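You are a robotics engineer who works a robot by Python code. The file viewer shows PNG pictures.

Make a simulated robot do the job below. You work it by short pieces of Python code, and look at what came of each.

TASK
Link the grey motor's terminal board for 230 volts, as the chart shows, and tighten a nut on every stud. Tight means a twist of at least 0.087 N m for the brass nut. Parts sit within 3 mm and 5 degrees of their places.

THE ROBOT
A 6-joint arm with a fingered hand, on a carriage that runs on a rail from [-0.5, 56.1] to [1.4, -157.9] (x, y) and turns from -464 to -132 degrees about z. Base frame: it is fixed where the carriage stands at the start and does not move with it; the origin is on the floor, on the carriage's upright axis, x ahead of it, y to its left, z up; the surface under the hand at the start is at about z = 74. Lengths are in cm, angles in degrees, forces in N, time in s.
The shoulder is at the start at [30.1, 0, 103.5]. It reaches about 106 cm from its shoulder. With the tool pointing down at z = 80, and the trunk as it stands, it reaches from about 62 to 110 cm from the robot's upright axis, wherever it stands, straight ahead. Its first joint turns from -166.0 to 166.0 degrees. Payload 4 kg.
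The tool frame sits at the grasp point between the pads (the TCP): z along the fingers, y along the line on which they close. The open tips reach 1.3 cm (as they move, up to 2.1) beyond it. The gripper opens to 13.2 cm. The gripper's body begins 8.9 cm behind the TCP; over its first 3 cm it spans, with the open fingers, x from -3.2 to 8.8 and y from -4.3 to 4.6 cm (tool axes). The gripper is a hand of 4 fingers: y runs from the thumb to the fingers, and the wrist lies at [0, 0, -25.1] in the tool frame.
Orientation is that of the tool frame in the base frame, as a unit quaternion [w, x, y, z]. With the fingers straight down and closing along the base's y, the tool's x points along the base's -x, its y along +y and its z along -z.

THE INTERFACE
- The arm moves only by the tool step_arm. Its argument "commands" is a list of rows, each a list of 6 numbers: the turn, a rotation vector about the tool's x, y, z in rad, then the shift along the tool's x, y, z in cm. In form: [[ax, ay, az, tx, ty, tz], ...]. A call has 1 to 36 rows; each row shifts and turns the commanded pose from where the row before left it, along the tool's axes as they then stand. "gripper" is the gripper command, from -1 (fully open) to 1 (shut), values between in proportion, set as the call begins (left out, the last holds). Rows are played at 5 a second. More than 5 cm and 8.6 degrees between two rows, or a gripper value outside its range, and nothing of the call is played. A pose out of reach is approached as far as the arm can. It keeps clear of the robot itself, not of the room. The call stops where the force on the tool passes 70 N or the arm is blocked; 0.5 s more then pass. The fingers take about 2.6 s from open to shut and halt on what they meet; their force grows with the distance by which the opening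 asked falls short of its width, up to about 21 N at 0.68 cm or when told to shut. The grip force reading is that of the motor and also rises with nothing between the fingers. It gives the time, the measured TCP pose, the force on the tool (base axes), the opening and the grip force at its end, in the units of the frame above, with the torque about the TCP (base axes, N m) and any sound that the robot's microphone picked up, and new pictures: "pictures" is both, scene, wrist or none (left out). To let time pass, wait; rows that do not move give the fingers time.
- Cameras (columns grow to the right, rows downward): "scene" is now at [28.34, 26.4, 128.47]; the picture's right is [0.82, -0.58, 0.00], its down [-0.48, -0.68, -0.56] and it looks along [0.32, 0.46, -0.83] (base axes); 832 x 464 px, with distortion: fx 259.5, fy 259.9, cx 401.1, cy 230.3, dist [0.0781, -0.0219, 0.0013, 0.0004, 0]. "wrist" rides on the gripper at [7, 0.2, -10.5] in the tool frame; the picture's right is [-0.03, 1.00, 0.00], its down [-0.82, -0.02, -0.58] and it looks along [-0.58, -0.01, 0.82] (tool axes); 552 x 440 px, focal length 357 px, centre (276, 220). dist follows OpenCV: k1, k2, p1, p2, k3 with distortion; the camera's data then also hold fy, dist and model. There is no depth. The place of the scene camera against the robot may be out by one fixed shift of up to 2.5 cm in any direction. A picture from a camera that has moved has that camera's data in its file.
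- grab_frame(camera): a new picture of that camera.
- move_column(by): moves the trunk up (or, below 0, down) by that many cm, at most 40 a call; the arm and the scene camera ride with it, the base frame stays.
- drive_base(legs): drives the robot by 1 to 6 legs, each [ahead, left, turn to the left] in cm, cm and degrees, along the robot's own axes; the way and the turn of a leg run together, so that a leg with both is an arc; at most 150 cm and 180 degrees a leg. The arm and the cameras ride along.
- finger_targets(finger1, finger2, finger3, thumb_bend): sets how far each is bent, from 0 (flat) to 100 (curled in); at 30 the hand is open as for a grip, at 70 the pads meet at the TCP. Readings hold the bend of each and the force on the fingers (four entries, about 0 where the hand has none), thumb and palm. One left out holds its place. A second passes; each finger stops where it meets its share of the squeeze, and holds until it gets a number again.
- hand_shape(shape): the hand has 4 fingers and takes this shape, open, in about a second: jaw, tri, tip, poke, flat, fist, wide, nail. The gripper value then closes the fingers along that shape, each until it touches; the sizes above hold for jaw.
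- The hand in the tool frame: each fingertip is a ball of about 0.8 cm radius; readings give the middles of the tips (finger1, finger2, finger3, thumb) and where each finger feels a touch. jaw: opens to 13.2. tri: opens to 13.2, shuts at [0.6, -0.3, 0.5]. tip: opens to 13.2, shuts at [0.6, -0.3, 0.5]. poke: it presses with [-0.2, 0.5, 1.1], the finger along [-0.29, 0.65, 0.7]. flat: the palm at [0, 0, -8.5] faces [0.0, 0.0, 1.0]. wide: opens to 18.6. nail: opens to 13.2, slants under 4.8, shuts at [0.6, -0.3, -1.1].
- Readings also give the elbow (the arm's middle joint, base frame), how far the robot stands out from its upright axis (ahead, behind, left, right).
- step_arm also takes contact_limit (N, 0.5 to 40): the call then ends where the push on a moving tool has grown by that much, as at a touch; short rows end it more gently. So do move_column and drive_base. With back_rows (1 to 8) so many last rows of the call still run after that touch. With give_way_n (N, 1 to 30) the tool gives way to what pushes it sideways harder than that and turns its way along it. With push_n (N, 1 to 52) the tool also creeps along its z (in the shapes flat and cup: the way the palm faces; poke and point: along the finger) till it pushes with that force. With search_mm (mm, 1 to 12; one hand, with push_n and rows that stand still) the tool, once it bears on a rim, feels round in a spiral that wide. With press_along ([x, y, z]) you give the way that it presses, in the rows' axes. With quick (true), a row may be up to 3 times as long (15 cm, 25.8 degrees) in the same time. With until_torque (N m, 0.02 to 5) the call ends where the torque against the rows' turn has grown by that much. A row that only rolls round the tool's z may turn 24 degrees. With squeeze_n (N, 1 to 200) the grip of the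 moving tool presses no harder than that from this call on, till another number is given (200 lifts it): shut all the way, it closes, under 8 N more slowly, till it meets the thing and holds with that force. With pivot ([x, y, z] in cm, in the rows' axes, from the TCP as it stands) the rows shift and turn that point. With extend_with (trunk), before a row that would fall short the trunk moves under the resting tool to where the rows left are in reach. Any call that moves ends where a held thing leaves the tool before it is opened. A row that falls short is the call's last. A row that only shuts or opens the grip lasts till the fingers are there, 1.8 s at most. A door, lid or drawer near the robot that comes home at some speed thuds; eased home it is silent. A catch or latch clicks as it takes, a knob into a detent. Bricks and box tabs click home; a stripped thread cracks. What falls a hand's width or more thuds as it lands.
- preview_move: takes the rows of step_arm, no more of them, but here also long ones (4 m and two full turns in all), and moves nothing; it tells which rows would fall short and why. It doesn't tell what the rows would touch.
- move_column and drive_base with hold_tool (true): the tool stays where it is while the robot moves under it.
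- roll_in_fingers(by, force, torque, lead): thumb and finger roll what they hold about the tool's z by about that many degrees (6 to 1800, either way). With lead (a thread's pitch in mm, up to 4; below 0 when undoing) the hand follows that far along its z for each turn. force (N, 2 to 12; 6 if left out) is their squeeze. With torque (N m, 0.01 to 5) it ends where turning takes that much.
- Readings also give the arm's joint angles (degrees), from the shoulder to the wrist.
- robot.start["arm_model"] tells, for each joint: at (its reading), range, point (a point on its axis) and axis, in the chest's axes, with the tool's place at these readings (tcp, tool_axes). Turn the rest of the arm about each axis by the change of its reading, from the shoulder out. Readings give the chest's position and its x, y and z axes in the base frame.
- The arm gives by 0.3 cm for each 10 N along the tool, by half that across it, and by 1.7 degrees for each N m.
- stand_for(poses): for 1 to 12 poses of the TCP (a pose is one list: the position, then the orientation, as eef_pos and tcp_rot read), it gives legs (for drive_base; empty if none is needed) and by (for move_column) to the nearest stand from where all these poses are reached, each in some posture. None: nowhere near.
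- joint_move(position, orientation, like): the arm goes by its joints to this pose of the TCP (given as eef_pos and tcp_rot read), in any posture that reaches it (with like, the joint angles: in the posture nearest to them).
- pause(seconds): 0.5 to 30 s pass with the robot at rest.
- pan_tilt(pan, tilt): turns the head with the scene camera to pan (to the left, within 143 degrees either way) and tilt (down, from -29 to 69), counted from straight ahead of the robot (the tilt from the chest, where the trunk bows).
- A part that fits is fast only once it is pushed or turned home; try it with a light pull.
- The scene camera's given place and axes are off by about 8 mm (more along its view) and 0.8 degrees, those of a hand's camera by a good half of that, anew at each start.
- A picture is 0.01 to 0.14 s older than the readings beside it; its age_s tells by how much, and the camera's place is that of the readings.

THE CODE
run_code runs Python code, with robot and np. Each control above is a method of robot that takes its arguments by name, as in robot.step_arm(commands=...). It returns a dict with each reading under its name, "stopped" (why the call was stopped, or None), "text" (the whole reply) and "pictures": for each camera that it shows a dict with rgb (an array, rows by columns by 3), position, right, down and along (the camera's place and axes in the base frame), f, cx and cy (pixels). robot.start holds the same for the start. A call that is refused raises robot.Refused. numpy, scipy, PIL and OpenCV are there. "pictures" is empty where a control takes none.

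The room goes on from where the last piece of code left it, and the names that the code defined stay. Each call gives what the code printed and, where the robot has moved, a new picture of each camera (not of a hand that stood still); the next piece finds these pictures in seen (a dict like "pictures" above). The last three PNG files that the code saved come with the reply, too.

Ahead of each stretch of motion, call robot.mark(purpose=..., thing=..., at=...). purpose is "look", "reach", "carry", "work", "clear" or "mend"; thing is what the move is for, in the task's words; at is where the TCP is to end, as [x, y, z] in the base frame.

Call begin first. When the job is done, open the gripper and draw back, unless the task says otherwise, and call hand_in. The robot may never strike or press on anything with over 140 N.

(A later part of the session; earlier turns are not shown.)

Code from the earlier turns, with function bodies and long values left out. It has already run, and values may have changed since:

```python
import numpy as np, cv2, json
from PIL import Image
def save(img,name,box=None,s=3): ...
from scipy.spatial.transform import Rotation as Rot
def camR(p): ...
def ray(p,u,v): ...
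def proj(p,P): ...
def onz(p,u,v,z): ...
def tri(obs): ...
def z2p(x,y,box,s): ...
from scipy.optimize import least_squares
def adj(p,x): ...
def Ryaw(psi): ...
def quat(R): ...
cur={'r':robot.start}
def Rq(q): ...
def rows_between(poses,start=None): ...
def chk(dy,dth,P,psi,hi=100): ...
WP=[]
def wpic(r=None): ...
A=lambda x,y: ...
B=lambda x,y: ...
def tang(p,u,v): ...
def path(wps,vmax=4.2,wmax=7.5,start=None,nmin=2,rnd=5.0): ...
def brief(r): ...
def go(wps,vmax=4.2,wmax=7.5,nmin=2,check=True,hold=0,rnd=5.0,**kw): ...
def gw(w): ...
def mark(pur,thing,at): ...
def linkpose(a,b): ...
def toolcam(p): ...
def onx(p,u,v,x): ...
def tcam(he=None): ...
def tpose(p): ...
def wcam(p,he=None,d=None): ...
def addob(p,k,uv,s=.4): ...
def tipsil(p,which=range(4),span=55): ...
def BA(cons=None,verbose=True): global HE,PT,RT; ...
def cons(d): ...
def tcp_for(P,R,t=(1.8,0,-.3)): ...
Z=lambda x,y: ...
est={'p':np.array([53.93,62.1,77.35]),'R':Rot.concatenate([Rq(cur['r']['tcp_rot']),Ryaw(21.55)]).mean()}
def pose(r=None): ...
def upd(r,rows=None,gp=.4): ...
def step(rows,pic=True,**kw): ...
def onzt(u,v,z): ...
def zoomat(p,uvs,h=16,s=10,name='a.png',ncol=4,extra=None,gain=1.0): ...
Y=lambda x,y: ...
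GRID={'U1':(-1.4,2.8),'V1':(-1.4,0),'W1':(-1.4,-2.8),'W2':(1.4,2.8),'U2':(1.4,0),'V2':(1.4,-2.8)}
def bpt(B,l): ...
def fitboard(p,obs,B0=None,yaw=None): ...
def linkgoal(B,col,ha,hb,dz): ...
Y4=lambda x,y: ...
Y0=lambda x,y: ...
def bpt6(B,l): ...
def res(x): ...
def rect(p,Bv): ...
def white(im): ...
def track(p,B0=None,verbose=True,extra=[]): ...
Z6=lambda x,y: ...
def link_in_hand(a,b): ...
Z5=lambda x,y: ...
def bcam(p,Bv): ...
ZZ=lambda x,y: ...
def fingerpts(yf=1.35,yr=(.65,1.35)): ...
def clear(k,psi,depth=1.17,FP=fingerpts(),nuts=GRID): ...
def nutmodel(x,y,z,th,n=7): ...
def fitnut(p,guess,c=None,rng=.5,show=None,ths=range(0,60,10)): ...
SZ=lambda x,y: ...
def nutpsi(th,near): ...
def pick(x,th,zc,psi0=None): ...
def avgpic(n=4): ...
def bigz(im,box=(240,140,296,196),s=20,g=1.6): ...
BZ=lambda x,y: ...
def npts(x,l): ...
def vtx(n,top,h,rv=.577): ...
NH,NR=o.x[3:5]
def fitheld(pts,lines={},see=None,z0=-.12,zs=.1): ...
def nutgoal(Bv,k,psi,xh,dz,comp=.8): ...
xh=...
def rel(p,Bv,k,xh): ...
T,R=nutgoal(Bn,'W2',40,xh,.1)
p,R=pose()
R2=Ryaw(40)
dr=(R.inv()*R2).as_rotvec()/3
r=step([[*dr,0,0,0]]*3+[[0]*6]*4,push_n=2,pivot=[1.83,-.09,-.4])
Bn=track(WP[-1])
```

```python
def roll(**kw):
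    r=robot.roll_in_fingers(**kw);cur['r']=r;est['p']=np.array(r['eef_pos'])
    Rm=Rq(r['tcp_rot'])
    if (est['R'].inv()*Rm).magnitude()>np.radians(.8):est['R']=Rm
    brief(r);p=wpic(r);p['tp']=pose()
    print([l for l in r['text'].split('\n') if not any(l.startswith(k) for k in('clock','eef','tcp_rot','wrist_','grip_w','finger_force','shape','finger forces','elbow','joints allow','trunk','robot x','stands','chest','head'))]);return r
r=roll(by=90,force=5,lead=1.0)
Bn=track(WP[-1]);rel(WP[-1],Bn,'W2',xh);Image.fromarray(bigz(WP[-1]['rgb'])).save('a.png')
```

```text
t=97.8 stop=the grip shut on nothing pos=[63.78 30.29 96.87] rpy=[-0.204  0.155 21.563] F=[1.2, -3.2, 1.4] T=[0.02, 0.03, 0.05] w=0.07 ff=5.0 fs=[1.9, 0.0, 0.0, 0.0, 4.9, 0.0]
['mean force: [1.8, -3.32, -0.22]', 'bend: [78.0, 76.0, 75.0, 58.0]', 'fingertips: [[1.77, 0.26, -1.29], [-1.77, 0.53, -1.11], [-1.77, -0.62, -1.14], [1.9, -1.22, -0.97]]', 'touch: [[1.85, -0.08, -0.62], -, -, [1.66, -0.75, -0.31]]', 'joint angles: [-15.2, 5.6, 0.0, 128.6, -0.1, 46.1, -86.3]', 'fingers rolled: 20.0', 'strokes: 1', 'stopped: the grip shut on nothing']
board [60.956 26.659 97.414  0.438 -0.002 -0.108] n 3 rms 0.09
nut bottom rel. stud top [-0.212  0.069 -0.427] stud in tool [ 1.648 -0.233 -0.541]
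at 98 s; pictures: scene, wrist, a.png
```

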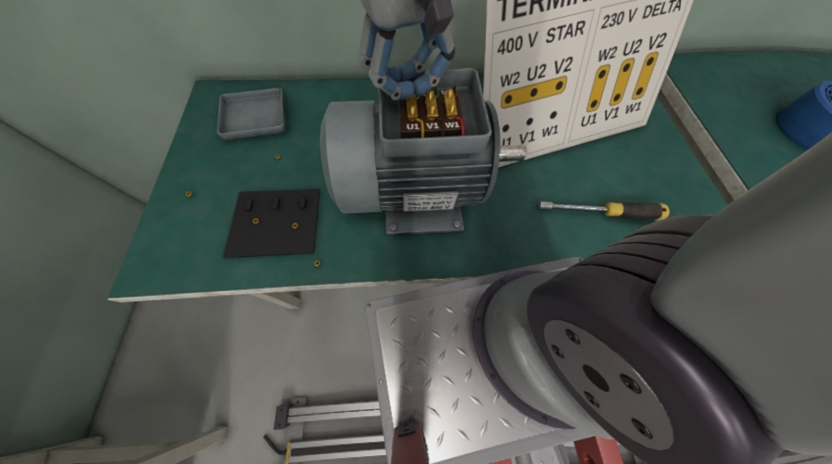

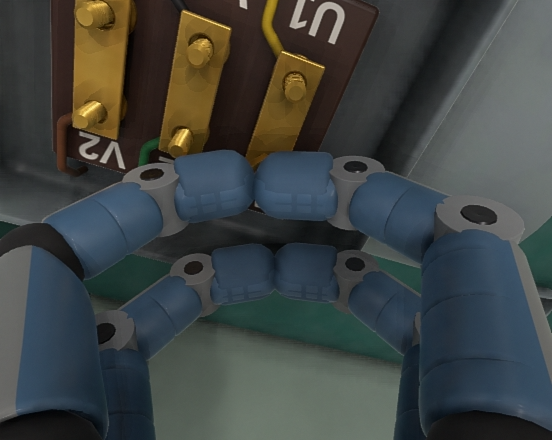

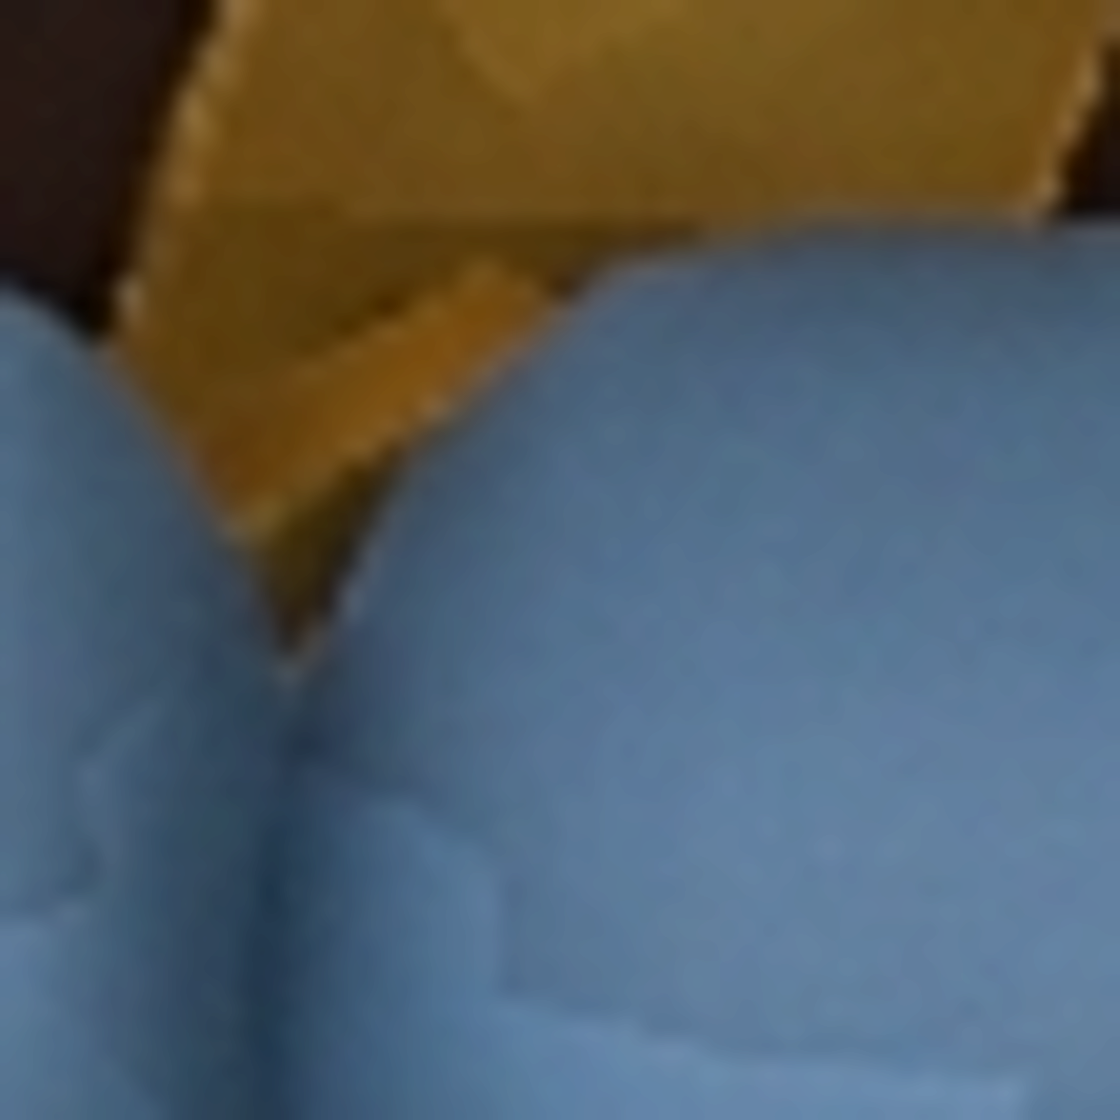

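```python
mark('mend','nut',pose()[0])
r=step([[0]*6]*2,gripper=gw(2.0))
Bn=track(WP[-1]);rel(WP[-1],Bn,'W2',xh);Image.fromarray(bigz(WP[-1]['rgb'],(230,135,300,205),16)).save('a.png')
g=[robot.grab_frame(camera='wrist') for _ in range(4)]
print([ (x.get('wrist_force'),x.get('wrist_torque'),x.get('clock')) for x in g]);print(g[0].keys())
```

```text
t=99.0 stop=None pos=[63.76 30.33 96.86] rpy=[-0.091  0.134 21.563] F=[-0.6, -0.1, 0.1] T=[-0.03, 0.01, 0.04] w=1.94 ff=0.0 fs=[0.1, 0.1, 0.0, 0.1, 0.0, 0.0]
board [60.971 26.632 97.412  0.524  0.064 -0.12 ] n 4 rms 0.06
nut bottom rel. stud top [-0.232  0.11  -0.433] stud in tool [ 1.645 -0.278 -0.547]
[(None, None, None), (None, None, None), (None, None, None), (None, None, None)]
dict_keys(['stopped', 'text', 'taken', 'pictures'])
at 99 s; pictures: scene, wrist, a.png
```

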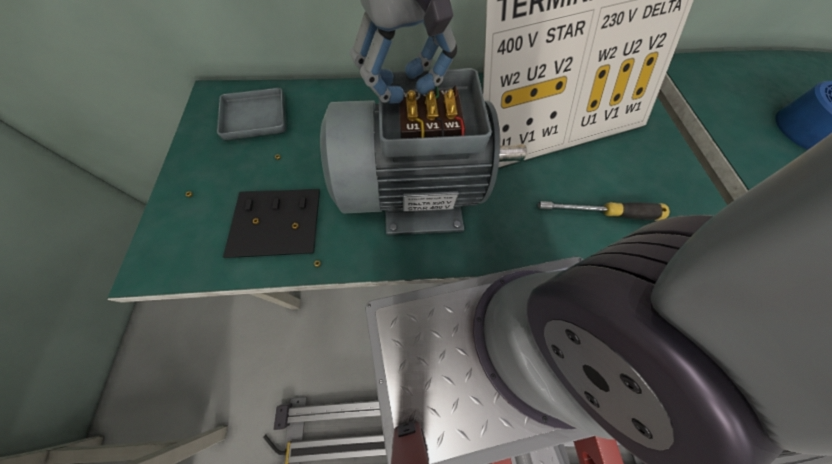

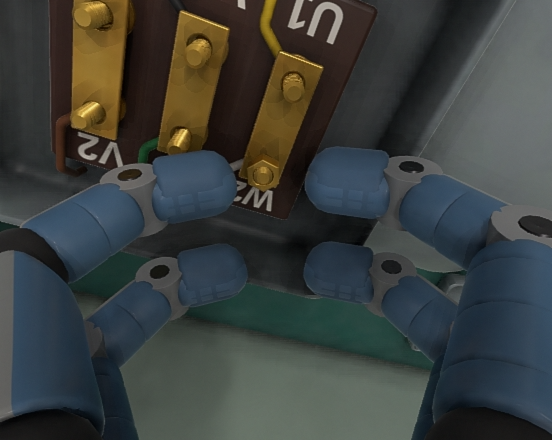

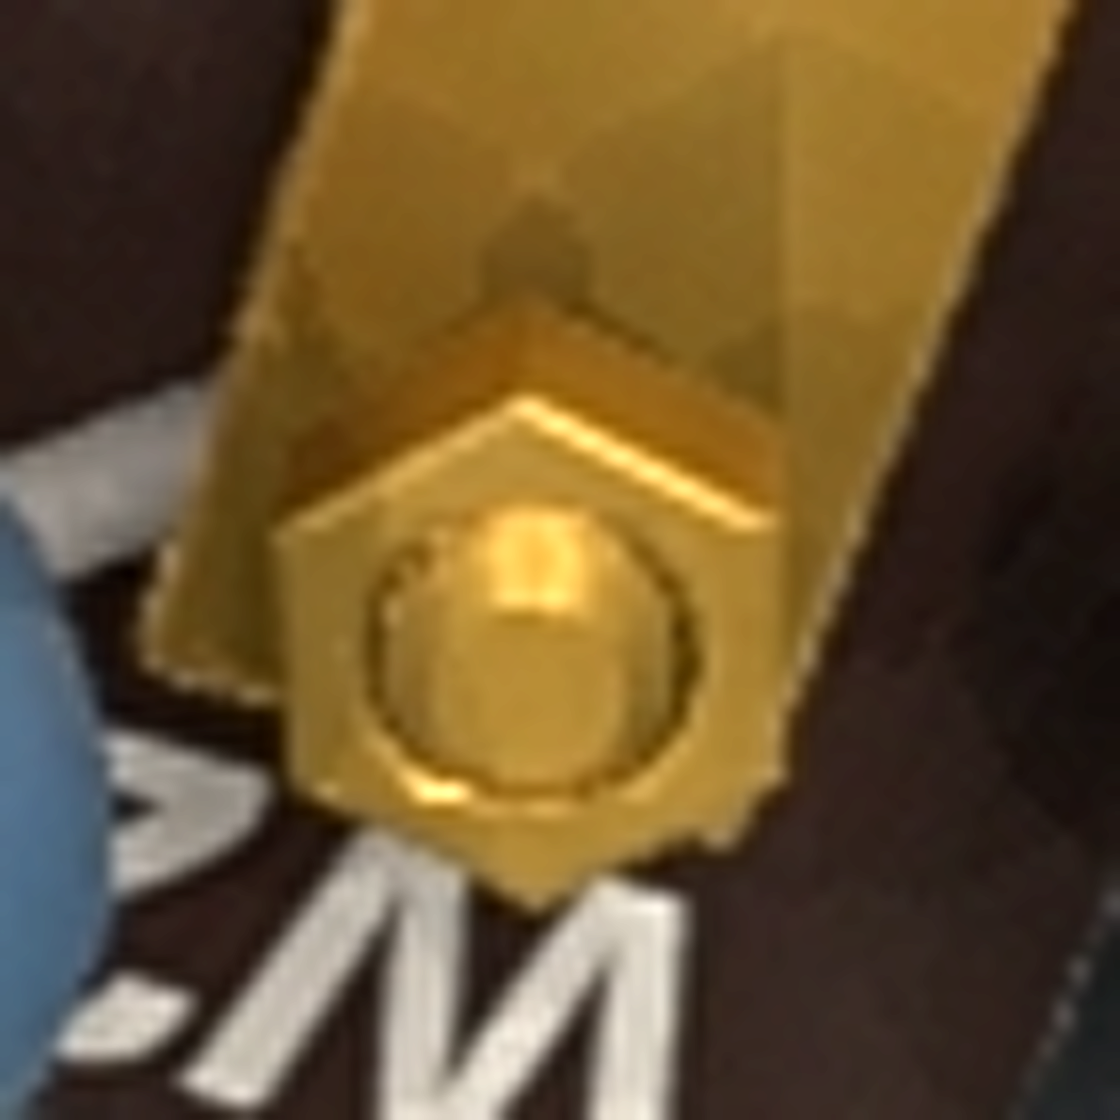

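```python
def nutdepth(p,Bv,k,verts,top=None):
    """verts: pixels of the top face's corners; top: pixel of the stud's top centre"""
    c=bcam(p,Bv);g=np.array(GRID[k]);off=np.zeros(2)
    if top is not None: off=np.array(top)-proj(c,[*g,0])[0]
    U=np.array(verts,float)-off
    def res(x):
        V=proj(c,[[g[0]+NR*np.cos(a),g[1]+NR*np.sin(a),x[0]] for a in np.radians(x[1]+30+60*np.arange(6))])
        return np.concatenate([V[np.linalg.norm(V-u,axis=1).argmin()]-u for u in U])
    o=min([least_squares(res,[z,t]) for z in(-.1,-.6) for t in(0,20,40)],key=lambda o:o.cost)
    print('nut top z',o.x[0].round(3),'flat normal',(o.x[1]%60).round(1),'rms',o.fun.std().round(2),'off',off);return o.x
Q=lambda x,y:z2p(x,y,(230,135),16)
nutdepth(WP[-1],Bn,'W2',[Q(525,400),Q(783,522),Q(788,778),Q(538,915),Q(290,792),Q(272,538)],Q(535,695))
nutdepth(WP[-1],Bn,'W2',[Q(525,400),Q(783,522),Q(788,778),Q(538,915),Q(290,792),Q(272,538)])
print(pose()[1].as_euler('xyz',degrees=True))
```

```text
nut top z -0.142 flat normal 50.3 rms 0.29 off [0.927 0.048]
nut top z -0.144 flat normal 50.3 rms 0.38 off [0. 0.]
[-179.819   -0.151 -158.437]
at 99 s; pictures: none, as the robot has not moved
```

```python
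def ft(pic=False,**kw):
    r=robot.finger_targets(**kw);upd(r);brief(r);print('  bend',r['bend'],'tips',r['fingertips'],'touch',r.get('touch'))
    if pic:p=wpic(r);p['tp']=pose()
    return r
S_=bpt6(Bn,GRID['W2'])[0];R=Ryaw(40)
T=tcp_for(S_+[0,0,.4],R,(1.8,0,1.3))
mark('reach','nut',T-[0,0,1.2])
r=go([(pose()[0]+[0,0,1.2],pose()[1]),(T,R)],vmax=1.5,pic=False)
r=ft(True,finger1=63,thumb_bend=63,finger2=100,finger3=100)
```

```text
t=100.7 stop=None pos=[63.73 30.66 99.21] rpy=[ 0.     0.    40.133] F=[-0.1, -0.4, 0.8] T=[0.0, 0.02, 0.0] w=1.94 ff=0.0 fs=[0.0, 0.0, 0.0, 0.1, 0.0, 0.0]
t=101.9 stop=None pos=[63.71 30.65 99.2 ] rpy=[-0.068  0.147 40.133] F=[0.5, -0.3, 0.9] T=[-0.01, -0.05, -0.03] w=0.85 ff=0.1 fs=[0.0, 0.0, 0.0, 0.0, 0.1, 0.0]
  bend [72.0, 75.0, 75.0, 62.0] tips [[1.82, 1.3, -0.91], [-1.76, 1.01, -1.57], [-1.88, -0.91, -1.45], [1.81, -0.99, -0.73]] touch None
at 102 s; pictures: scene, wrist
```

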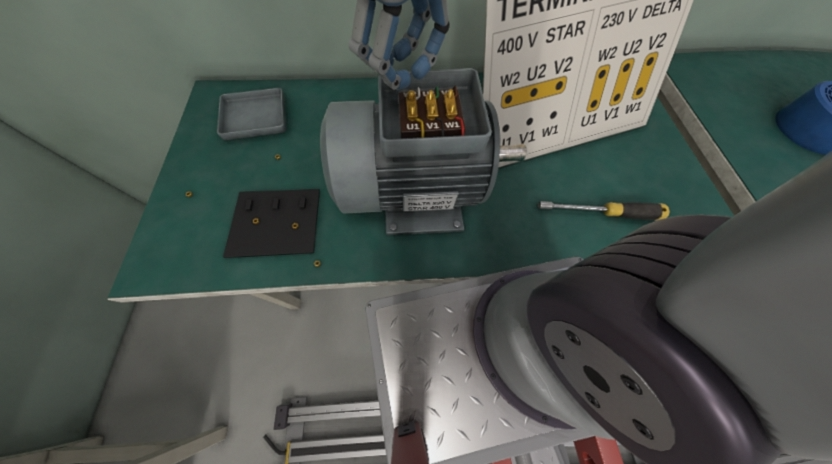

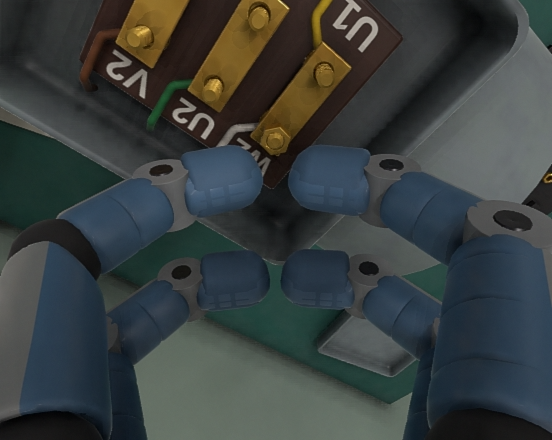

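```python
r=robot.pause(seconds=1.5);upd(r);brief(r);print(r['bend'],r['fingertips']);print(r['text'])
p=wpic(r)
```

```text
t=103.4 stop=None pos=[63.71 30.65 99.2 ] rpy=[-0.068  0.147 40.133] F=[-0.7, -0.3, -0.3] T=[-0.01, 0.04, 0.0] w=0.33 ff=0.1 fs=[0.1, 0.1, 0.1, 0.0, 0.0, 0.0]
[72.0, 77.0, 77.0, 64.0] [[1.8, 0.91, -0.5], [-1.8, 0.62, -1.7], [-1.79, -0.66, -1.7], [1.76, -1.02, -0.38]]
clock: 103.4
eef_pos: [63.71, 30.65, 99.2]
tcp_rot: [-0.001, -0.343, 0.939, -0.001]
wrist_force: [-0.7, -0.3, -0.3]
mean force: [-0.15, 0.21, 0.05]
wrist_torque: [-0.01, 0.04, 0.0]
grip_width: 0.33
finger_force: 0.1
shape: fingers
bend: [72.0, 77.0, 77.0, 64.0]
finger forces: [0.1, 0.1, 0.1, 0.0, 0.0, 0.0]
fingertips: [[1.8, 0.91, -0.5], [-1.8, 0.62, -1.7], [-1.79, -0.66, -1.7], [1.76, -1.02, -0.38]]
joint angles: [-15.7, 3.7, 0.0, 126.6, -0.2, 49.9, -104.1]
elbow: [35.69, 16.88, 145.6]
trunk travel left (down, up): [-35.0, 27.8]
robot x, y, heading: [-0.15, 8.83, 10.2]
stands out: [72.4, 44.2, 71.3, 189.5]
chest position: [29.55, 14.29, 103.57]
chest axes: [[0.9848, 0.1736, 0.0], [-0.1736, 0.9848, 0.0], [0.0, 0.0, 1.0]]
head pan, tilt: [-12.0, 66.0]
at 103 s; pictures: scene, wrist
```

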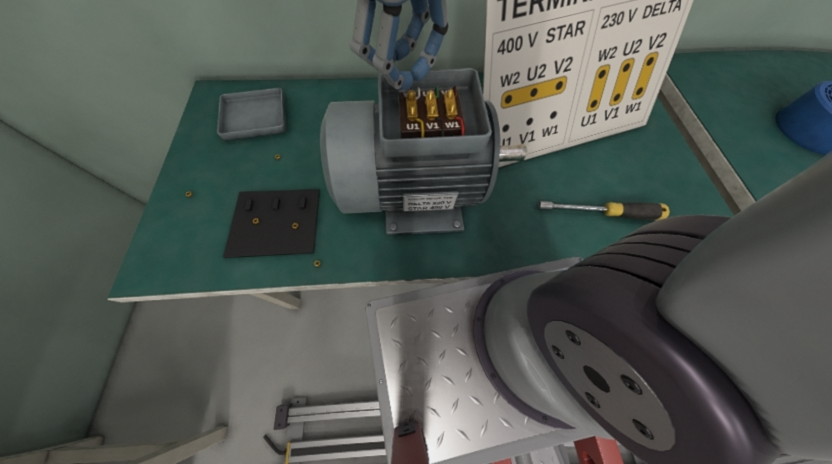

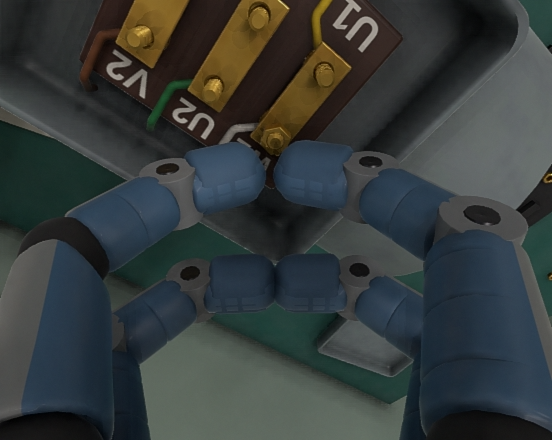

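```python
def yaw_of(R): return np.degrees(np.arctan2(*(-R.apply([1,0,0]))[[1,0]]))
def spin(dpsi,piv,dz=0,rate=20,**kw):
    """turn about the tool's z through piv; dpsi>0 is anticlockwise from above; dz along tool z"""
    n=max(2,int(np.ceil(abs(dpsi)/rate+1)))
    w=np.ones(n);w[0]=w[-1]=.5;w/=w.sum()
    rows=[[0,0,float(-np.radians(dpsi)*k),0,0,float(dz*k)] for k in w]
    pic=kw.pop('pic',False);hold=kw.pop('hold',0)
    r=robot.step_arm(commands=rows+[[0]*6]*hold,pivot=[float(a) for a in piv],**({'pictures':'wrist'} if pic else {}),**kw)
    p,R=pose();pv=p+R.apply(piv)
    if r['stopped'] is None:
        R=R*Rot.from_rotvec([0,0,-np.radians(dpsi)]);est['R']=R;est['p']=pv+R.apply([0,0,dz])-R.apply(piv);upd(r)
    else: est['p'],est['R']=pose(r);cur['r']=r
    brief(r)
    if pic:q=wpic(r);q['tp']=pose()
    return r
r=spin(50,(1.8,0,0),rate=20,squeeze_n=8,pic=True,hold=2);print(r['bend'],r['fingertips'],r['joint angles'])
```

```text
Traceback (most recent call last):
  File "code61", line 17, in <module>
    r=spin(50,(1.8,0,0),rate=20,squeeze_n=8,pic=True,hold=2);print(r['bend'],r['fingertips'],r['joint angles'])
  File "code61", line 9, in spin
    r=robot.step_arm(commands=rows+[[0]*6]*hold,pivot=[float(a) for a in piv],**({'pictures':'wrist'} if pic else {}),**kw)
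Refused: row 2 steps farther than a row can; nothing moved
at 103 s; pictures: scene, wrist
```

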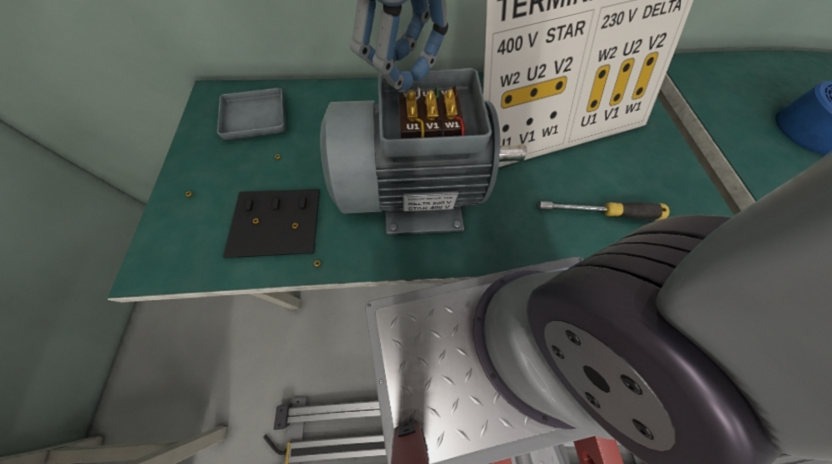

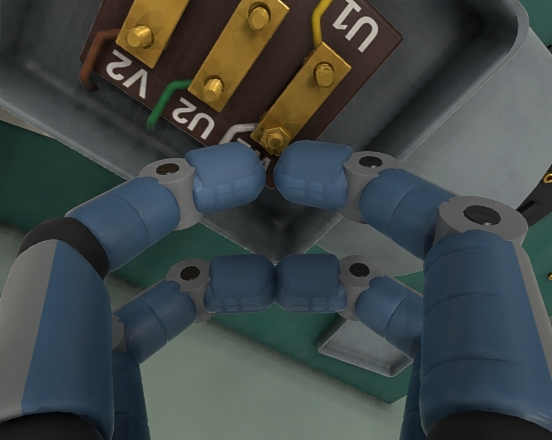

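```python
r=spin(50,(1.8,0,0),rate=8.4,squeeze_n=8,pic=True,hold=1);print(r['bend'],r['fingertips'],r['joint angles'])
```

```text
t=105.6 stop=None pos=[62.34 31.33 99.15] rpy=[ 0.    -0.162 89.838] F=[0.5, 0.6, -0.5] T=[0.02, 0.0, -0.01] w=1.01 ff=0.1 fs=[0.1, 0.0, 0.0, 0.0, 0.1, 0.0]
[67.0, 78.0, 77.0, 64.0] [[1.81, 1.51, 0.11], [-1.8, 0.62, -1.7], [-1.81, -0.6, -1.85], [1.76, -1.02, -0.38]] [-17.4, 2.4, 0.0, 128.2, 0.2, 49.5, -152.5]
at 106 s; pictures: scene, wrist
```

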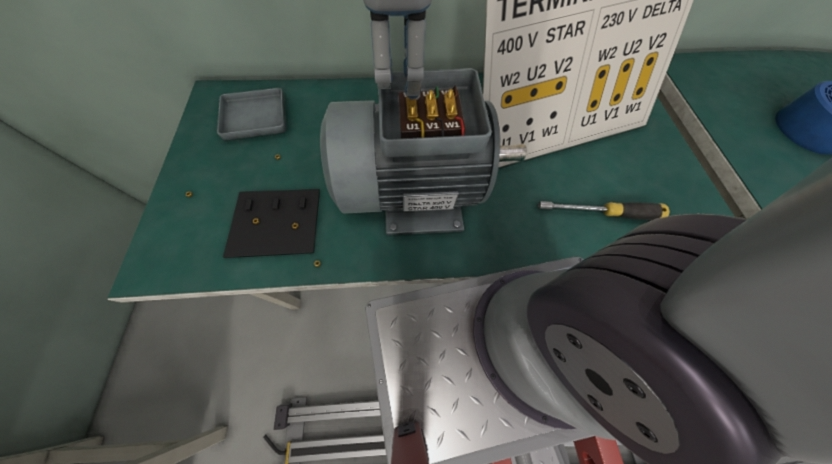

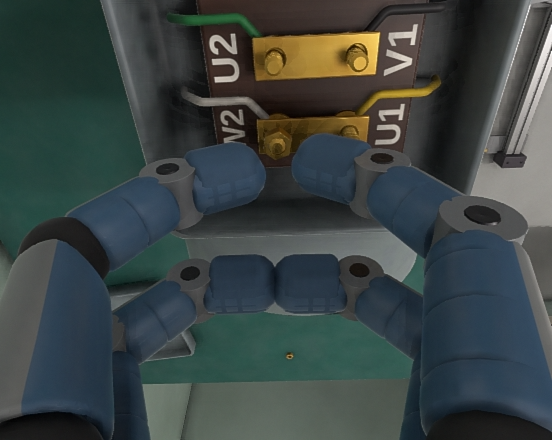

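```python
r=ft(True,finger1=63,thumb_bend=63)
```

```text
t=106.8 stop=None pos=[62.34 31.33 99.15] rpy=[ 0.    -0.162 89.838] F=[-0.2, -0.8, -1.0] T=[-0.02, -0.01, 0.05] w=1.53 ff=0.1 fs=[0.0, 0.1, 0.0, 0.0, 0.0, 0.0]
  bend [63.0, 78.0, 77.0, 64.0] tips [[1.79, 1.93, 0.55], [-1.8, 0.62, -1.7], [-1.81, -0.6, -1.85], [1.76, -1.02, -0.38]] touch None
at 107 s; pictures: scene, wrist
```

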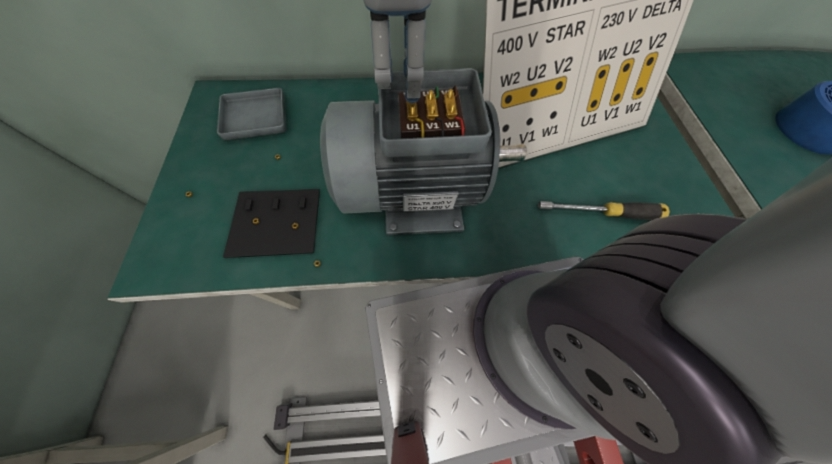

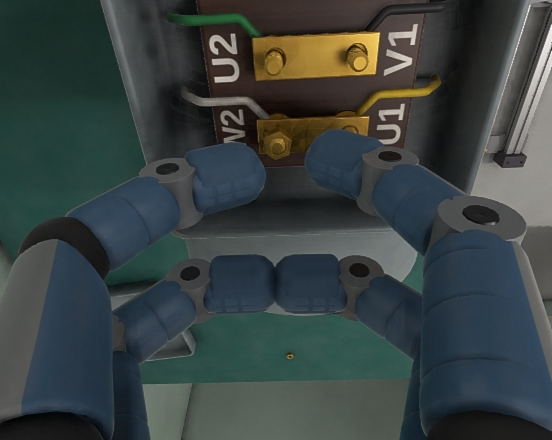

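```python
r=ft(True,thumb_bend=62)
```

```text
t=107.7 stop=None pos=[62.34 31.33 99.15] rpy=[ 0.    -0.162 89.838] F=[0.4, 0.1, -0.3] T=[0.0, 0.01, 0.01] w=1.76 ff=0.1 fs=[0.0, 0.0, 0.0, 0.0, 0.0, 0.0]
  bend [63.0, 78.0, 77.0, 62.0] tips [[1.82, 2.06, 0.45], [-1.8, 0.62, -1.7], [-1.81, -0.6, -1.85], [1.77, -1.24, -0.49]] touch None
at 108 s; pictures: scene, wrist
```

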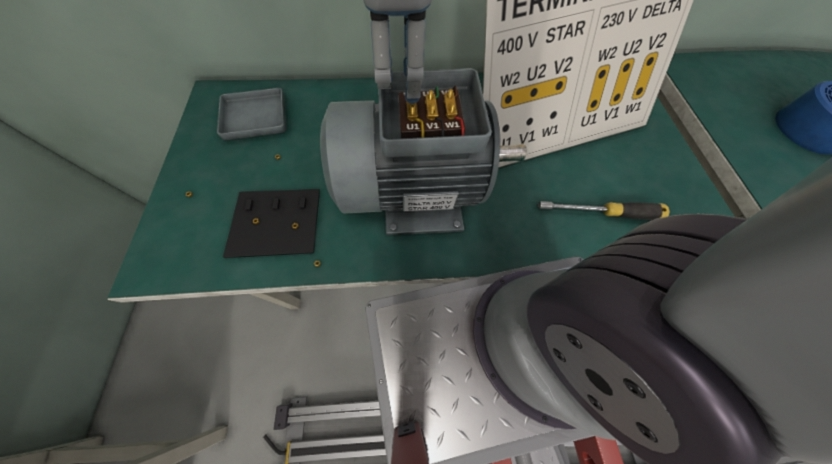

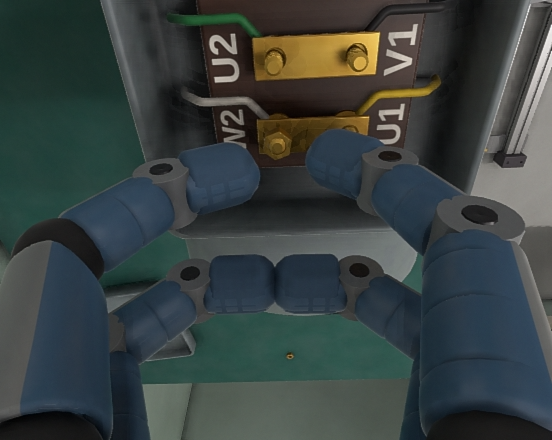

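```python
Bn=track(WP[-1]);S_=bpt6(Bn,GRID['W2'])[0];R=Ryaw(90)
PV=np.array([-1.82,0,1.3])
T=tcp_for(S_+[0,0,.35],R,PV)
mark('reach','nut',T-[0,0,1.2])
r=go([(T,R)],vmax=1.5,pic=False,gripper=gw(2.4),squeeze_n=200);print(r['shape'],r['fingertips'])
r=ft(True,finger2=63,finger3=63)
```

```text
board [60.785 26.814 97.413  0.623 -0.12  -0.086] n 7 rms 0.16
t=109.1 stop=None pos=[62.07 27.69 98.99] rpy=[ 0.081 -0.081 89.838] F=[-0.2, -0.3, -0.1] T=[-0.01, -0.01, 0.0] w=2.3 ff=0.0 fs=[0.0, 0.0, 0.0, 0.0, 0.1, 0.0]
nail [[1.82, 2.04, -1.03], [-1.85, 2.01, -1.18], [-1.81, -1.93, -1.14], [1.75, -2.03, -1.09]]
t=110.4 stop=None pos=[62.08 27.7  98.97] rpy=[ 0.    -0.162 89.838] F=[-0.2, -0.1, -0.1] T=[-0.01, -0.01, 0.02] w=2.49 ff=0.0 fs=[0.0, 0.0, 0.1, 0.0, 0.1, 0.0]
  bend [68.0, 72.0, 72.0, 52.0] tips [[1.82, 2.04, -1.03], [-1.71, 1.05, -0.27], [-1.73, -0.93, -0.24], [1.75, -2.03, -1.09]] touch None
at 110 s; pictures: scene, wrist
```

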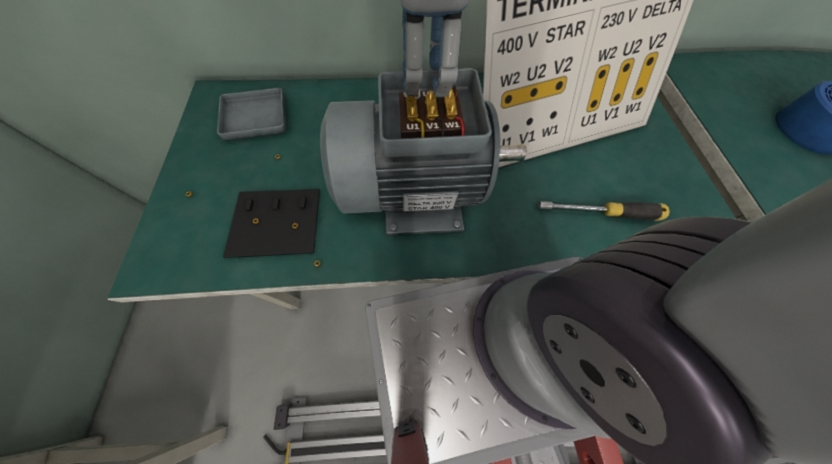

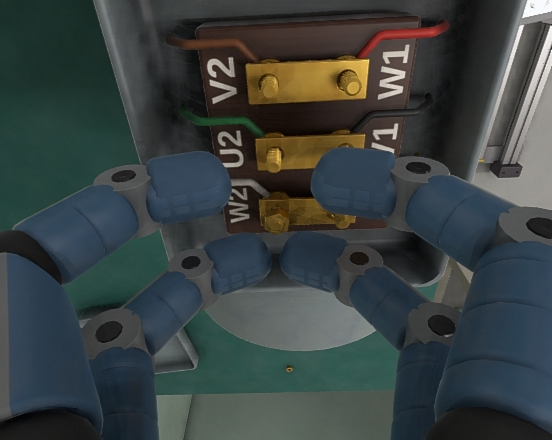

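```python
r=robot.pause(seconds=1.2);upd(r);brief(r);print(r['bend'],r['fingertips'])
p=wpic(r);p['tp']=pose();Bn=track(p)
print(pose()[1].inv().apply(bpt6(Bn,GRID['W2'])[0]-pose()[0]))
save(p['rgb'],'a.png',(170,170,390,320),6)
```

```text
t=111.6 stop=None pos=[62.08 27.7  98.98] rpy=[ 0.    -0.162 89.838] F=[0.1, 0.7, 0.4] T=[-0.01, -0.01, 0.01] w=2.49 ff=0.0 fs=[0.1, 0.0, 0.1, 0.0, 0.1, 0.0]
[68.0, 63.0, 63.0, 50.0] [[1.82, 2.04, -1.03], [-1.76, 1.88, 0.54], [-1.83, -1.86, 0.6], [1.75, -2.03, -1.09]]
board [60.684 26.749 97.363  0.514 -0.196  0.002] n 9 rms 0.15
[-1.837  0.038  1.645]
at 112 s; pictures: scene, wrist, a.png
```

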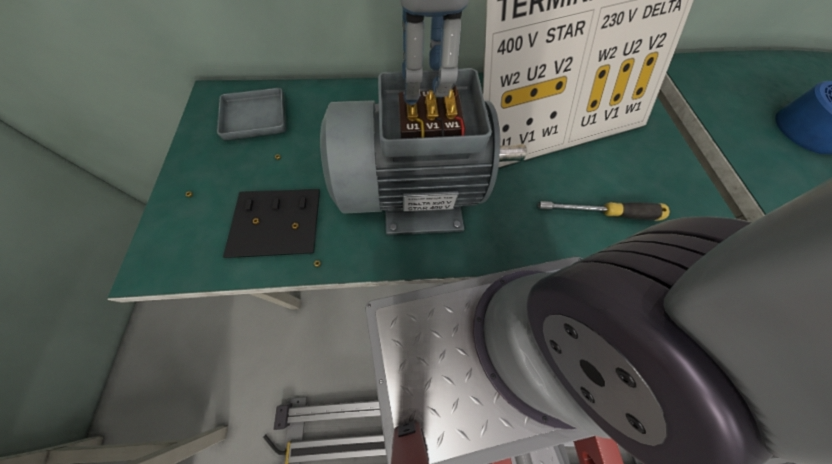

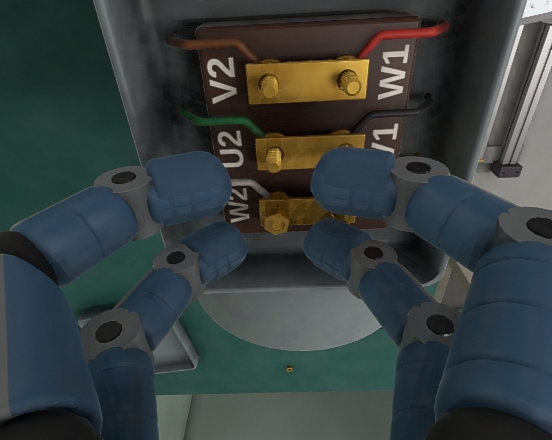

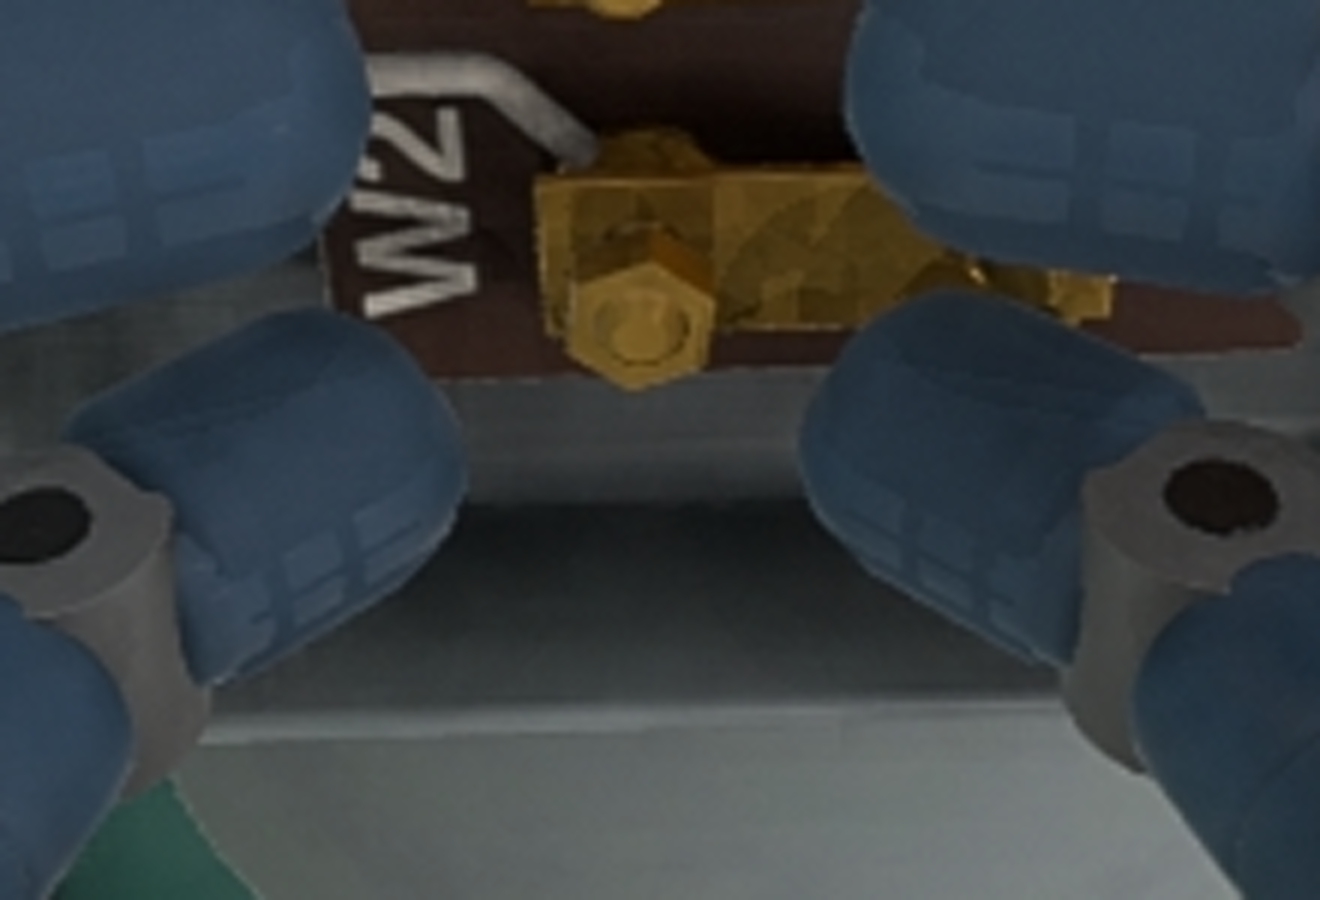

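```python
def sit(p=None,k=None,B0=None):
    """stud top in the tool frame, from the lettering"""
    global Bn
    p=p or WP[-1];Bn=track(p,B0=B0,verbose=False);t,R=p['tp'];s=R.inv().apply(bpt6(Bn,GRID[k or cur['stud']])[0]-t);print('  stud in tool',s,'board',Bn[:4]);return s
cur['stud']='W2'
r=ft(finger2=66,finger3=66)
r=step([[0,0,0,0,0,.35],[0,0,0,0,.02,.45],[0,0,0,0,0,.3]],squeeze_n=8,contact_limit=4);sit()
mark('work','nut',pose()[0])
r=ft(True,finger2=73,finger3=73);sit()
save(WP[-1]['rgb'],'a.png',(200,180,360,300),8)
```

```text
t=112.5 stop=None pos=[62.08 27.7  98.98] rpy=[ 0.    -0.162 89.838] F=[-0.4, -0.5, 0.3] T=[0.03, -0.01, 0.03] w=2.49 ff=0.0 fs=[0.0, 0.0, 0.0, 0.0, 0.0, 0.0]
  bend [68.0, 66.0, 66.0, 97.0] tips [[1.82, 2.04, -1.03], [-1.82, 1.53, 0.55], [-1.8, -1.42, 0.58], [1.75, -2.03, -1.09]] touch None
t=113.5 stop=None pos=[62.27 27.74 97.96] rpy=[ 0.081 -0.081 89.838] F=[0.8, -0.1, -0.3] T=[0.0, -0.01, -0.01] w=2.49 ff=0.1 fs=[0.1, 0.1, 0.1, 0.0, 0.0, 0.0]
  stud in tool [-1.825  0.068  0.563] board [60.707 26.74  97.364  0.465]
t=114.6 stop=None pos=[62.24 27.76 97.97] rpy=[-0.081 -0.243 89.838] F=[-0.6, 0.1, 0.9] T=[0.04, 0.01, -0.04] w=2.54 ff=2.7 fs=[0.0, 3.0, 2.7, 0.0, 0.1, 0.1]
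  bend [68.0, 69.0, 69.0, 50.0] tips [[1.82, 2.04, -1.03], [-1.79, 1.04, 0.45], [-1.82, -1.01, 0.41], [1.75, -2.03, -1.09]] touch [None, [-1.89, 0.44, 0.8], [-1.82, -0.56, 0.7], None]
  stud in tool [-1.815  0.032  0.59 ] board [60.78  26.744 97.362  0.458]
at 115 s; pictures: scene, wrist, a.png
```

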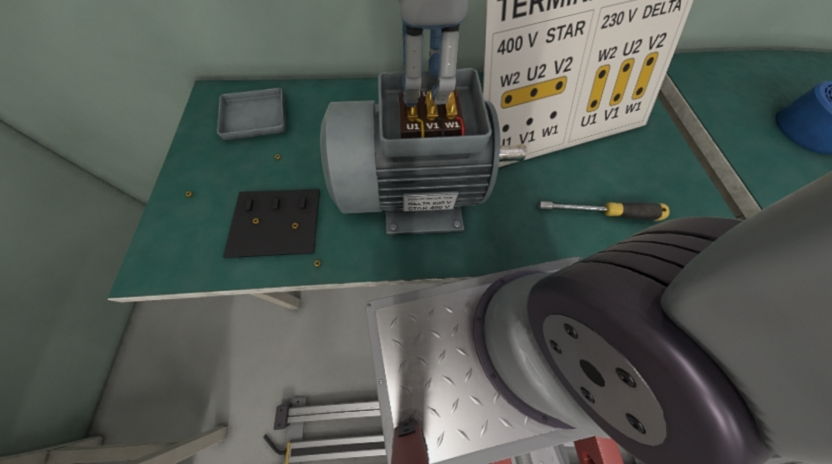

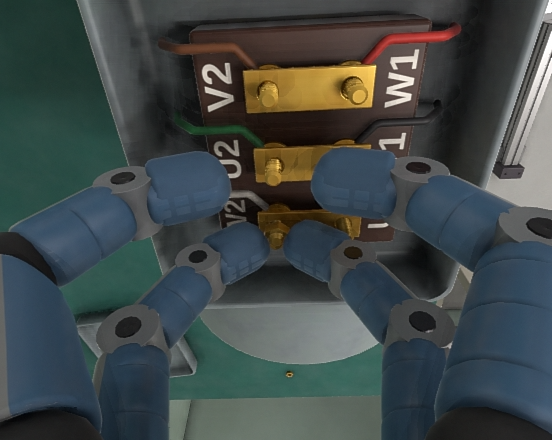

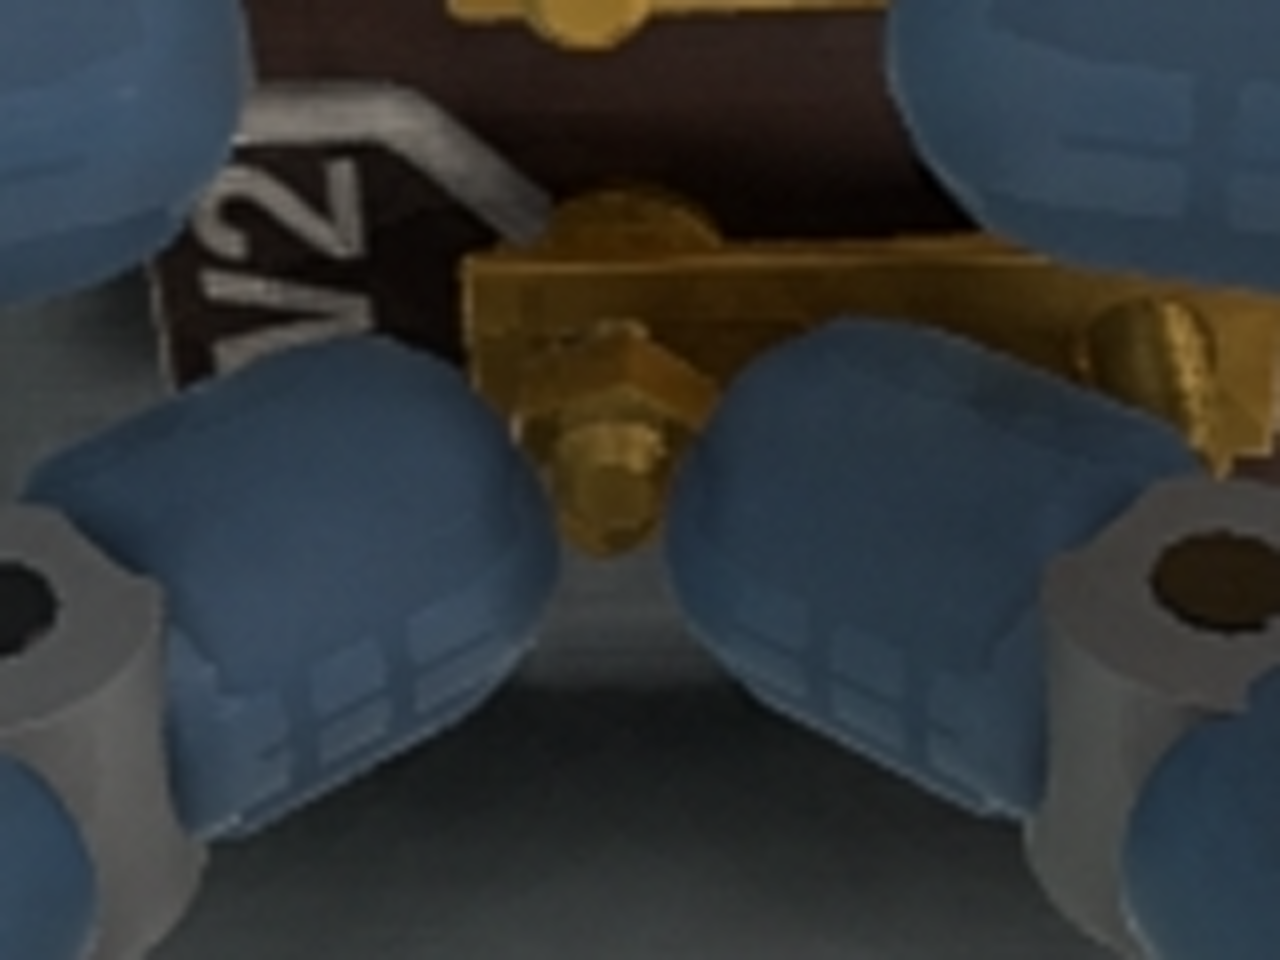

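```python
PVt=(-1.82,0.0,.6)
r=spin(-150,PVt,dz=.08,rate=8.4,pic=True,contact_limit=8);sit();print(r['fingertips'],r.get('touch'))
save(WP[-1]['rgb'],'a.png',(200,180,360,300),8)
```

```text
t=119.0 stop=None pos=[61.31 31.18 98.27] rpy=[ -0.225  -0.527 -60.1  ] F=[0.4, -1.9, 6.8] T=[-0.12, -0.06, 0.01] w=2.54 ff=3.6 fs=[0.1, 3.3, 4.9, 0.0, 0.0, 0.0]
  stud in tool [-2.041 -0.067  0.821] board [60.888 26.567 97.444  0.404]
[[1.82, 2.04, -1.03], [-1.77, 0.68, 0.29], [-1.85, -0.91, 0.15], [1.75, -2.03, -1.09]] [None, [-1.68, 0.35, 0.89], [-1.79, -0.55, 1.0], None]
at 119 s; pictures: scene, wrist, a.png
```

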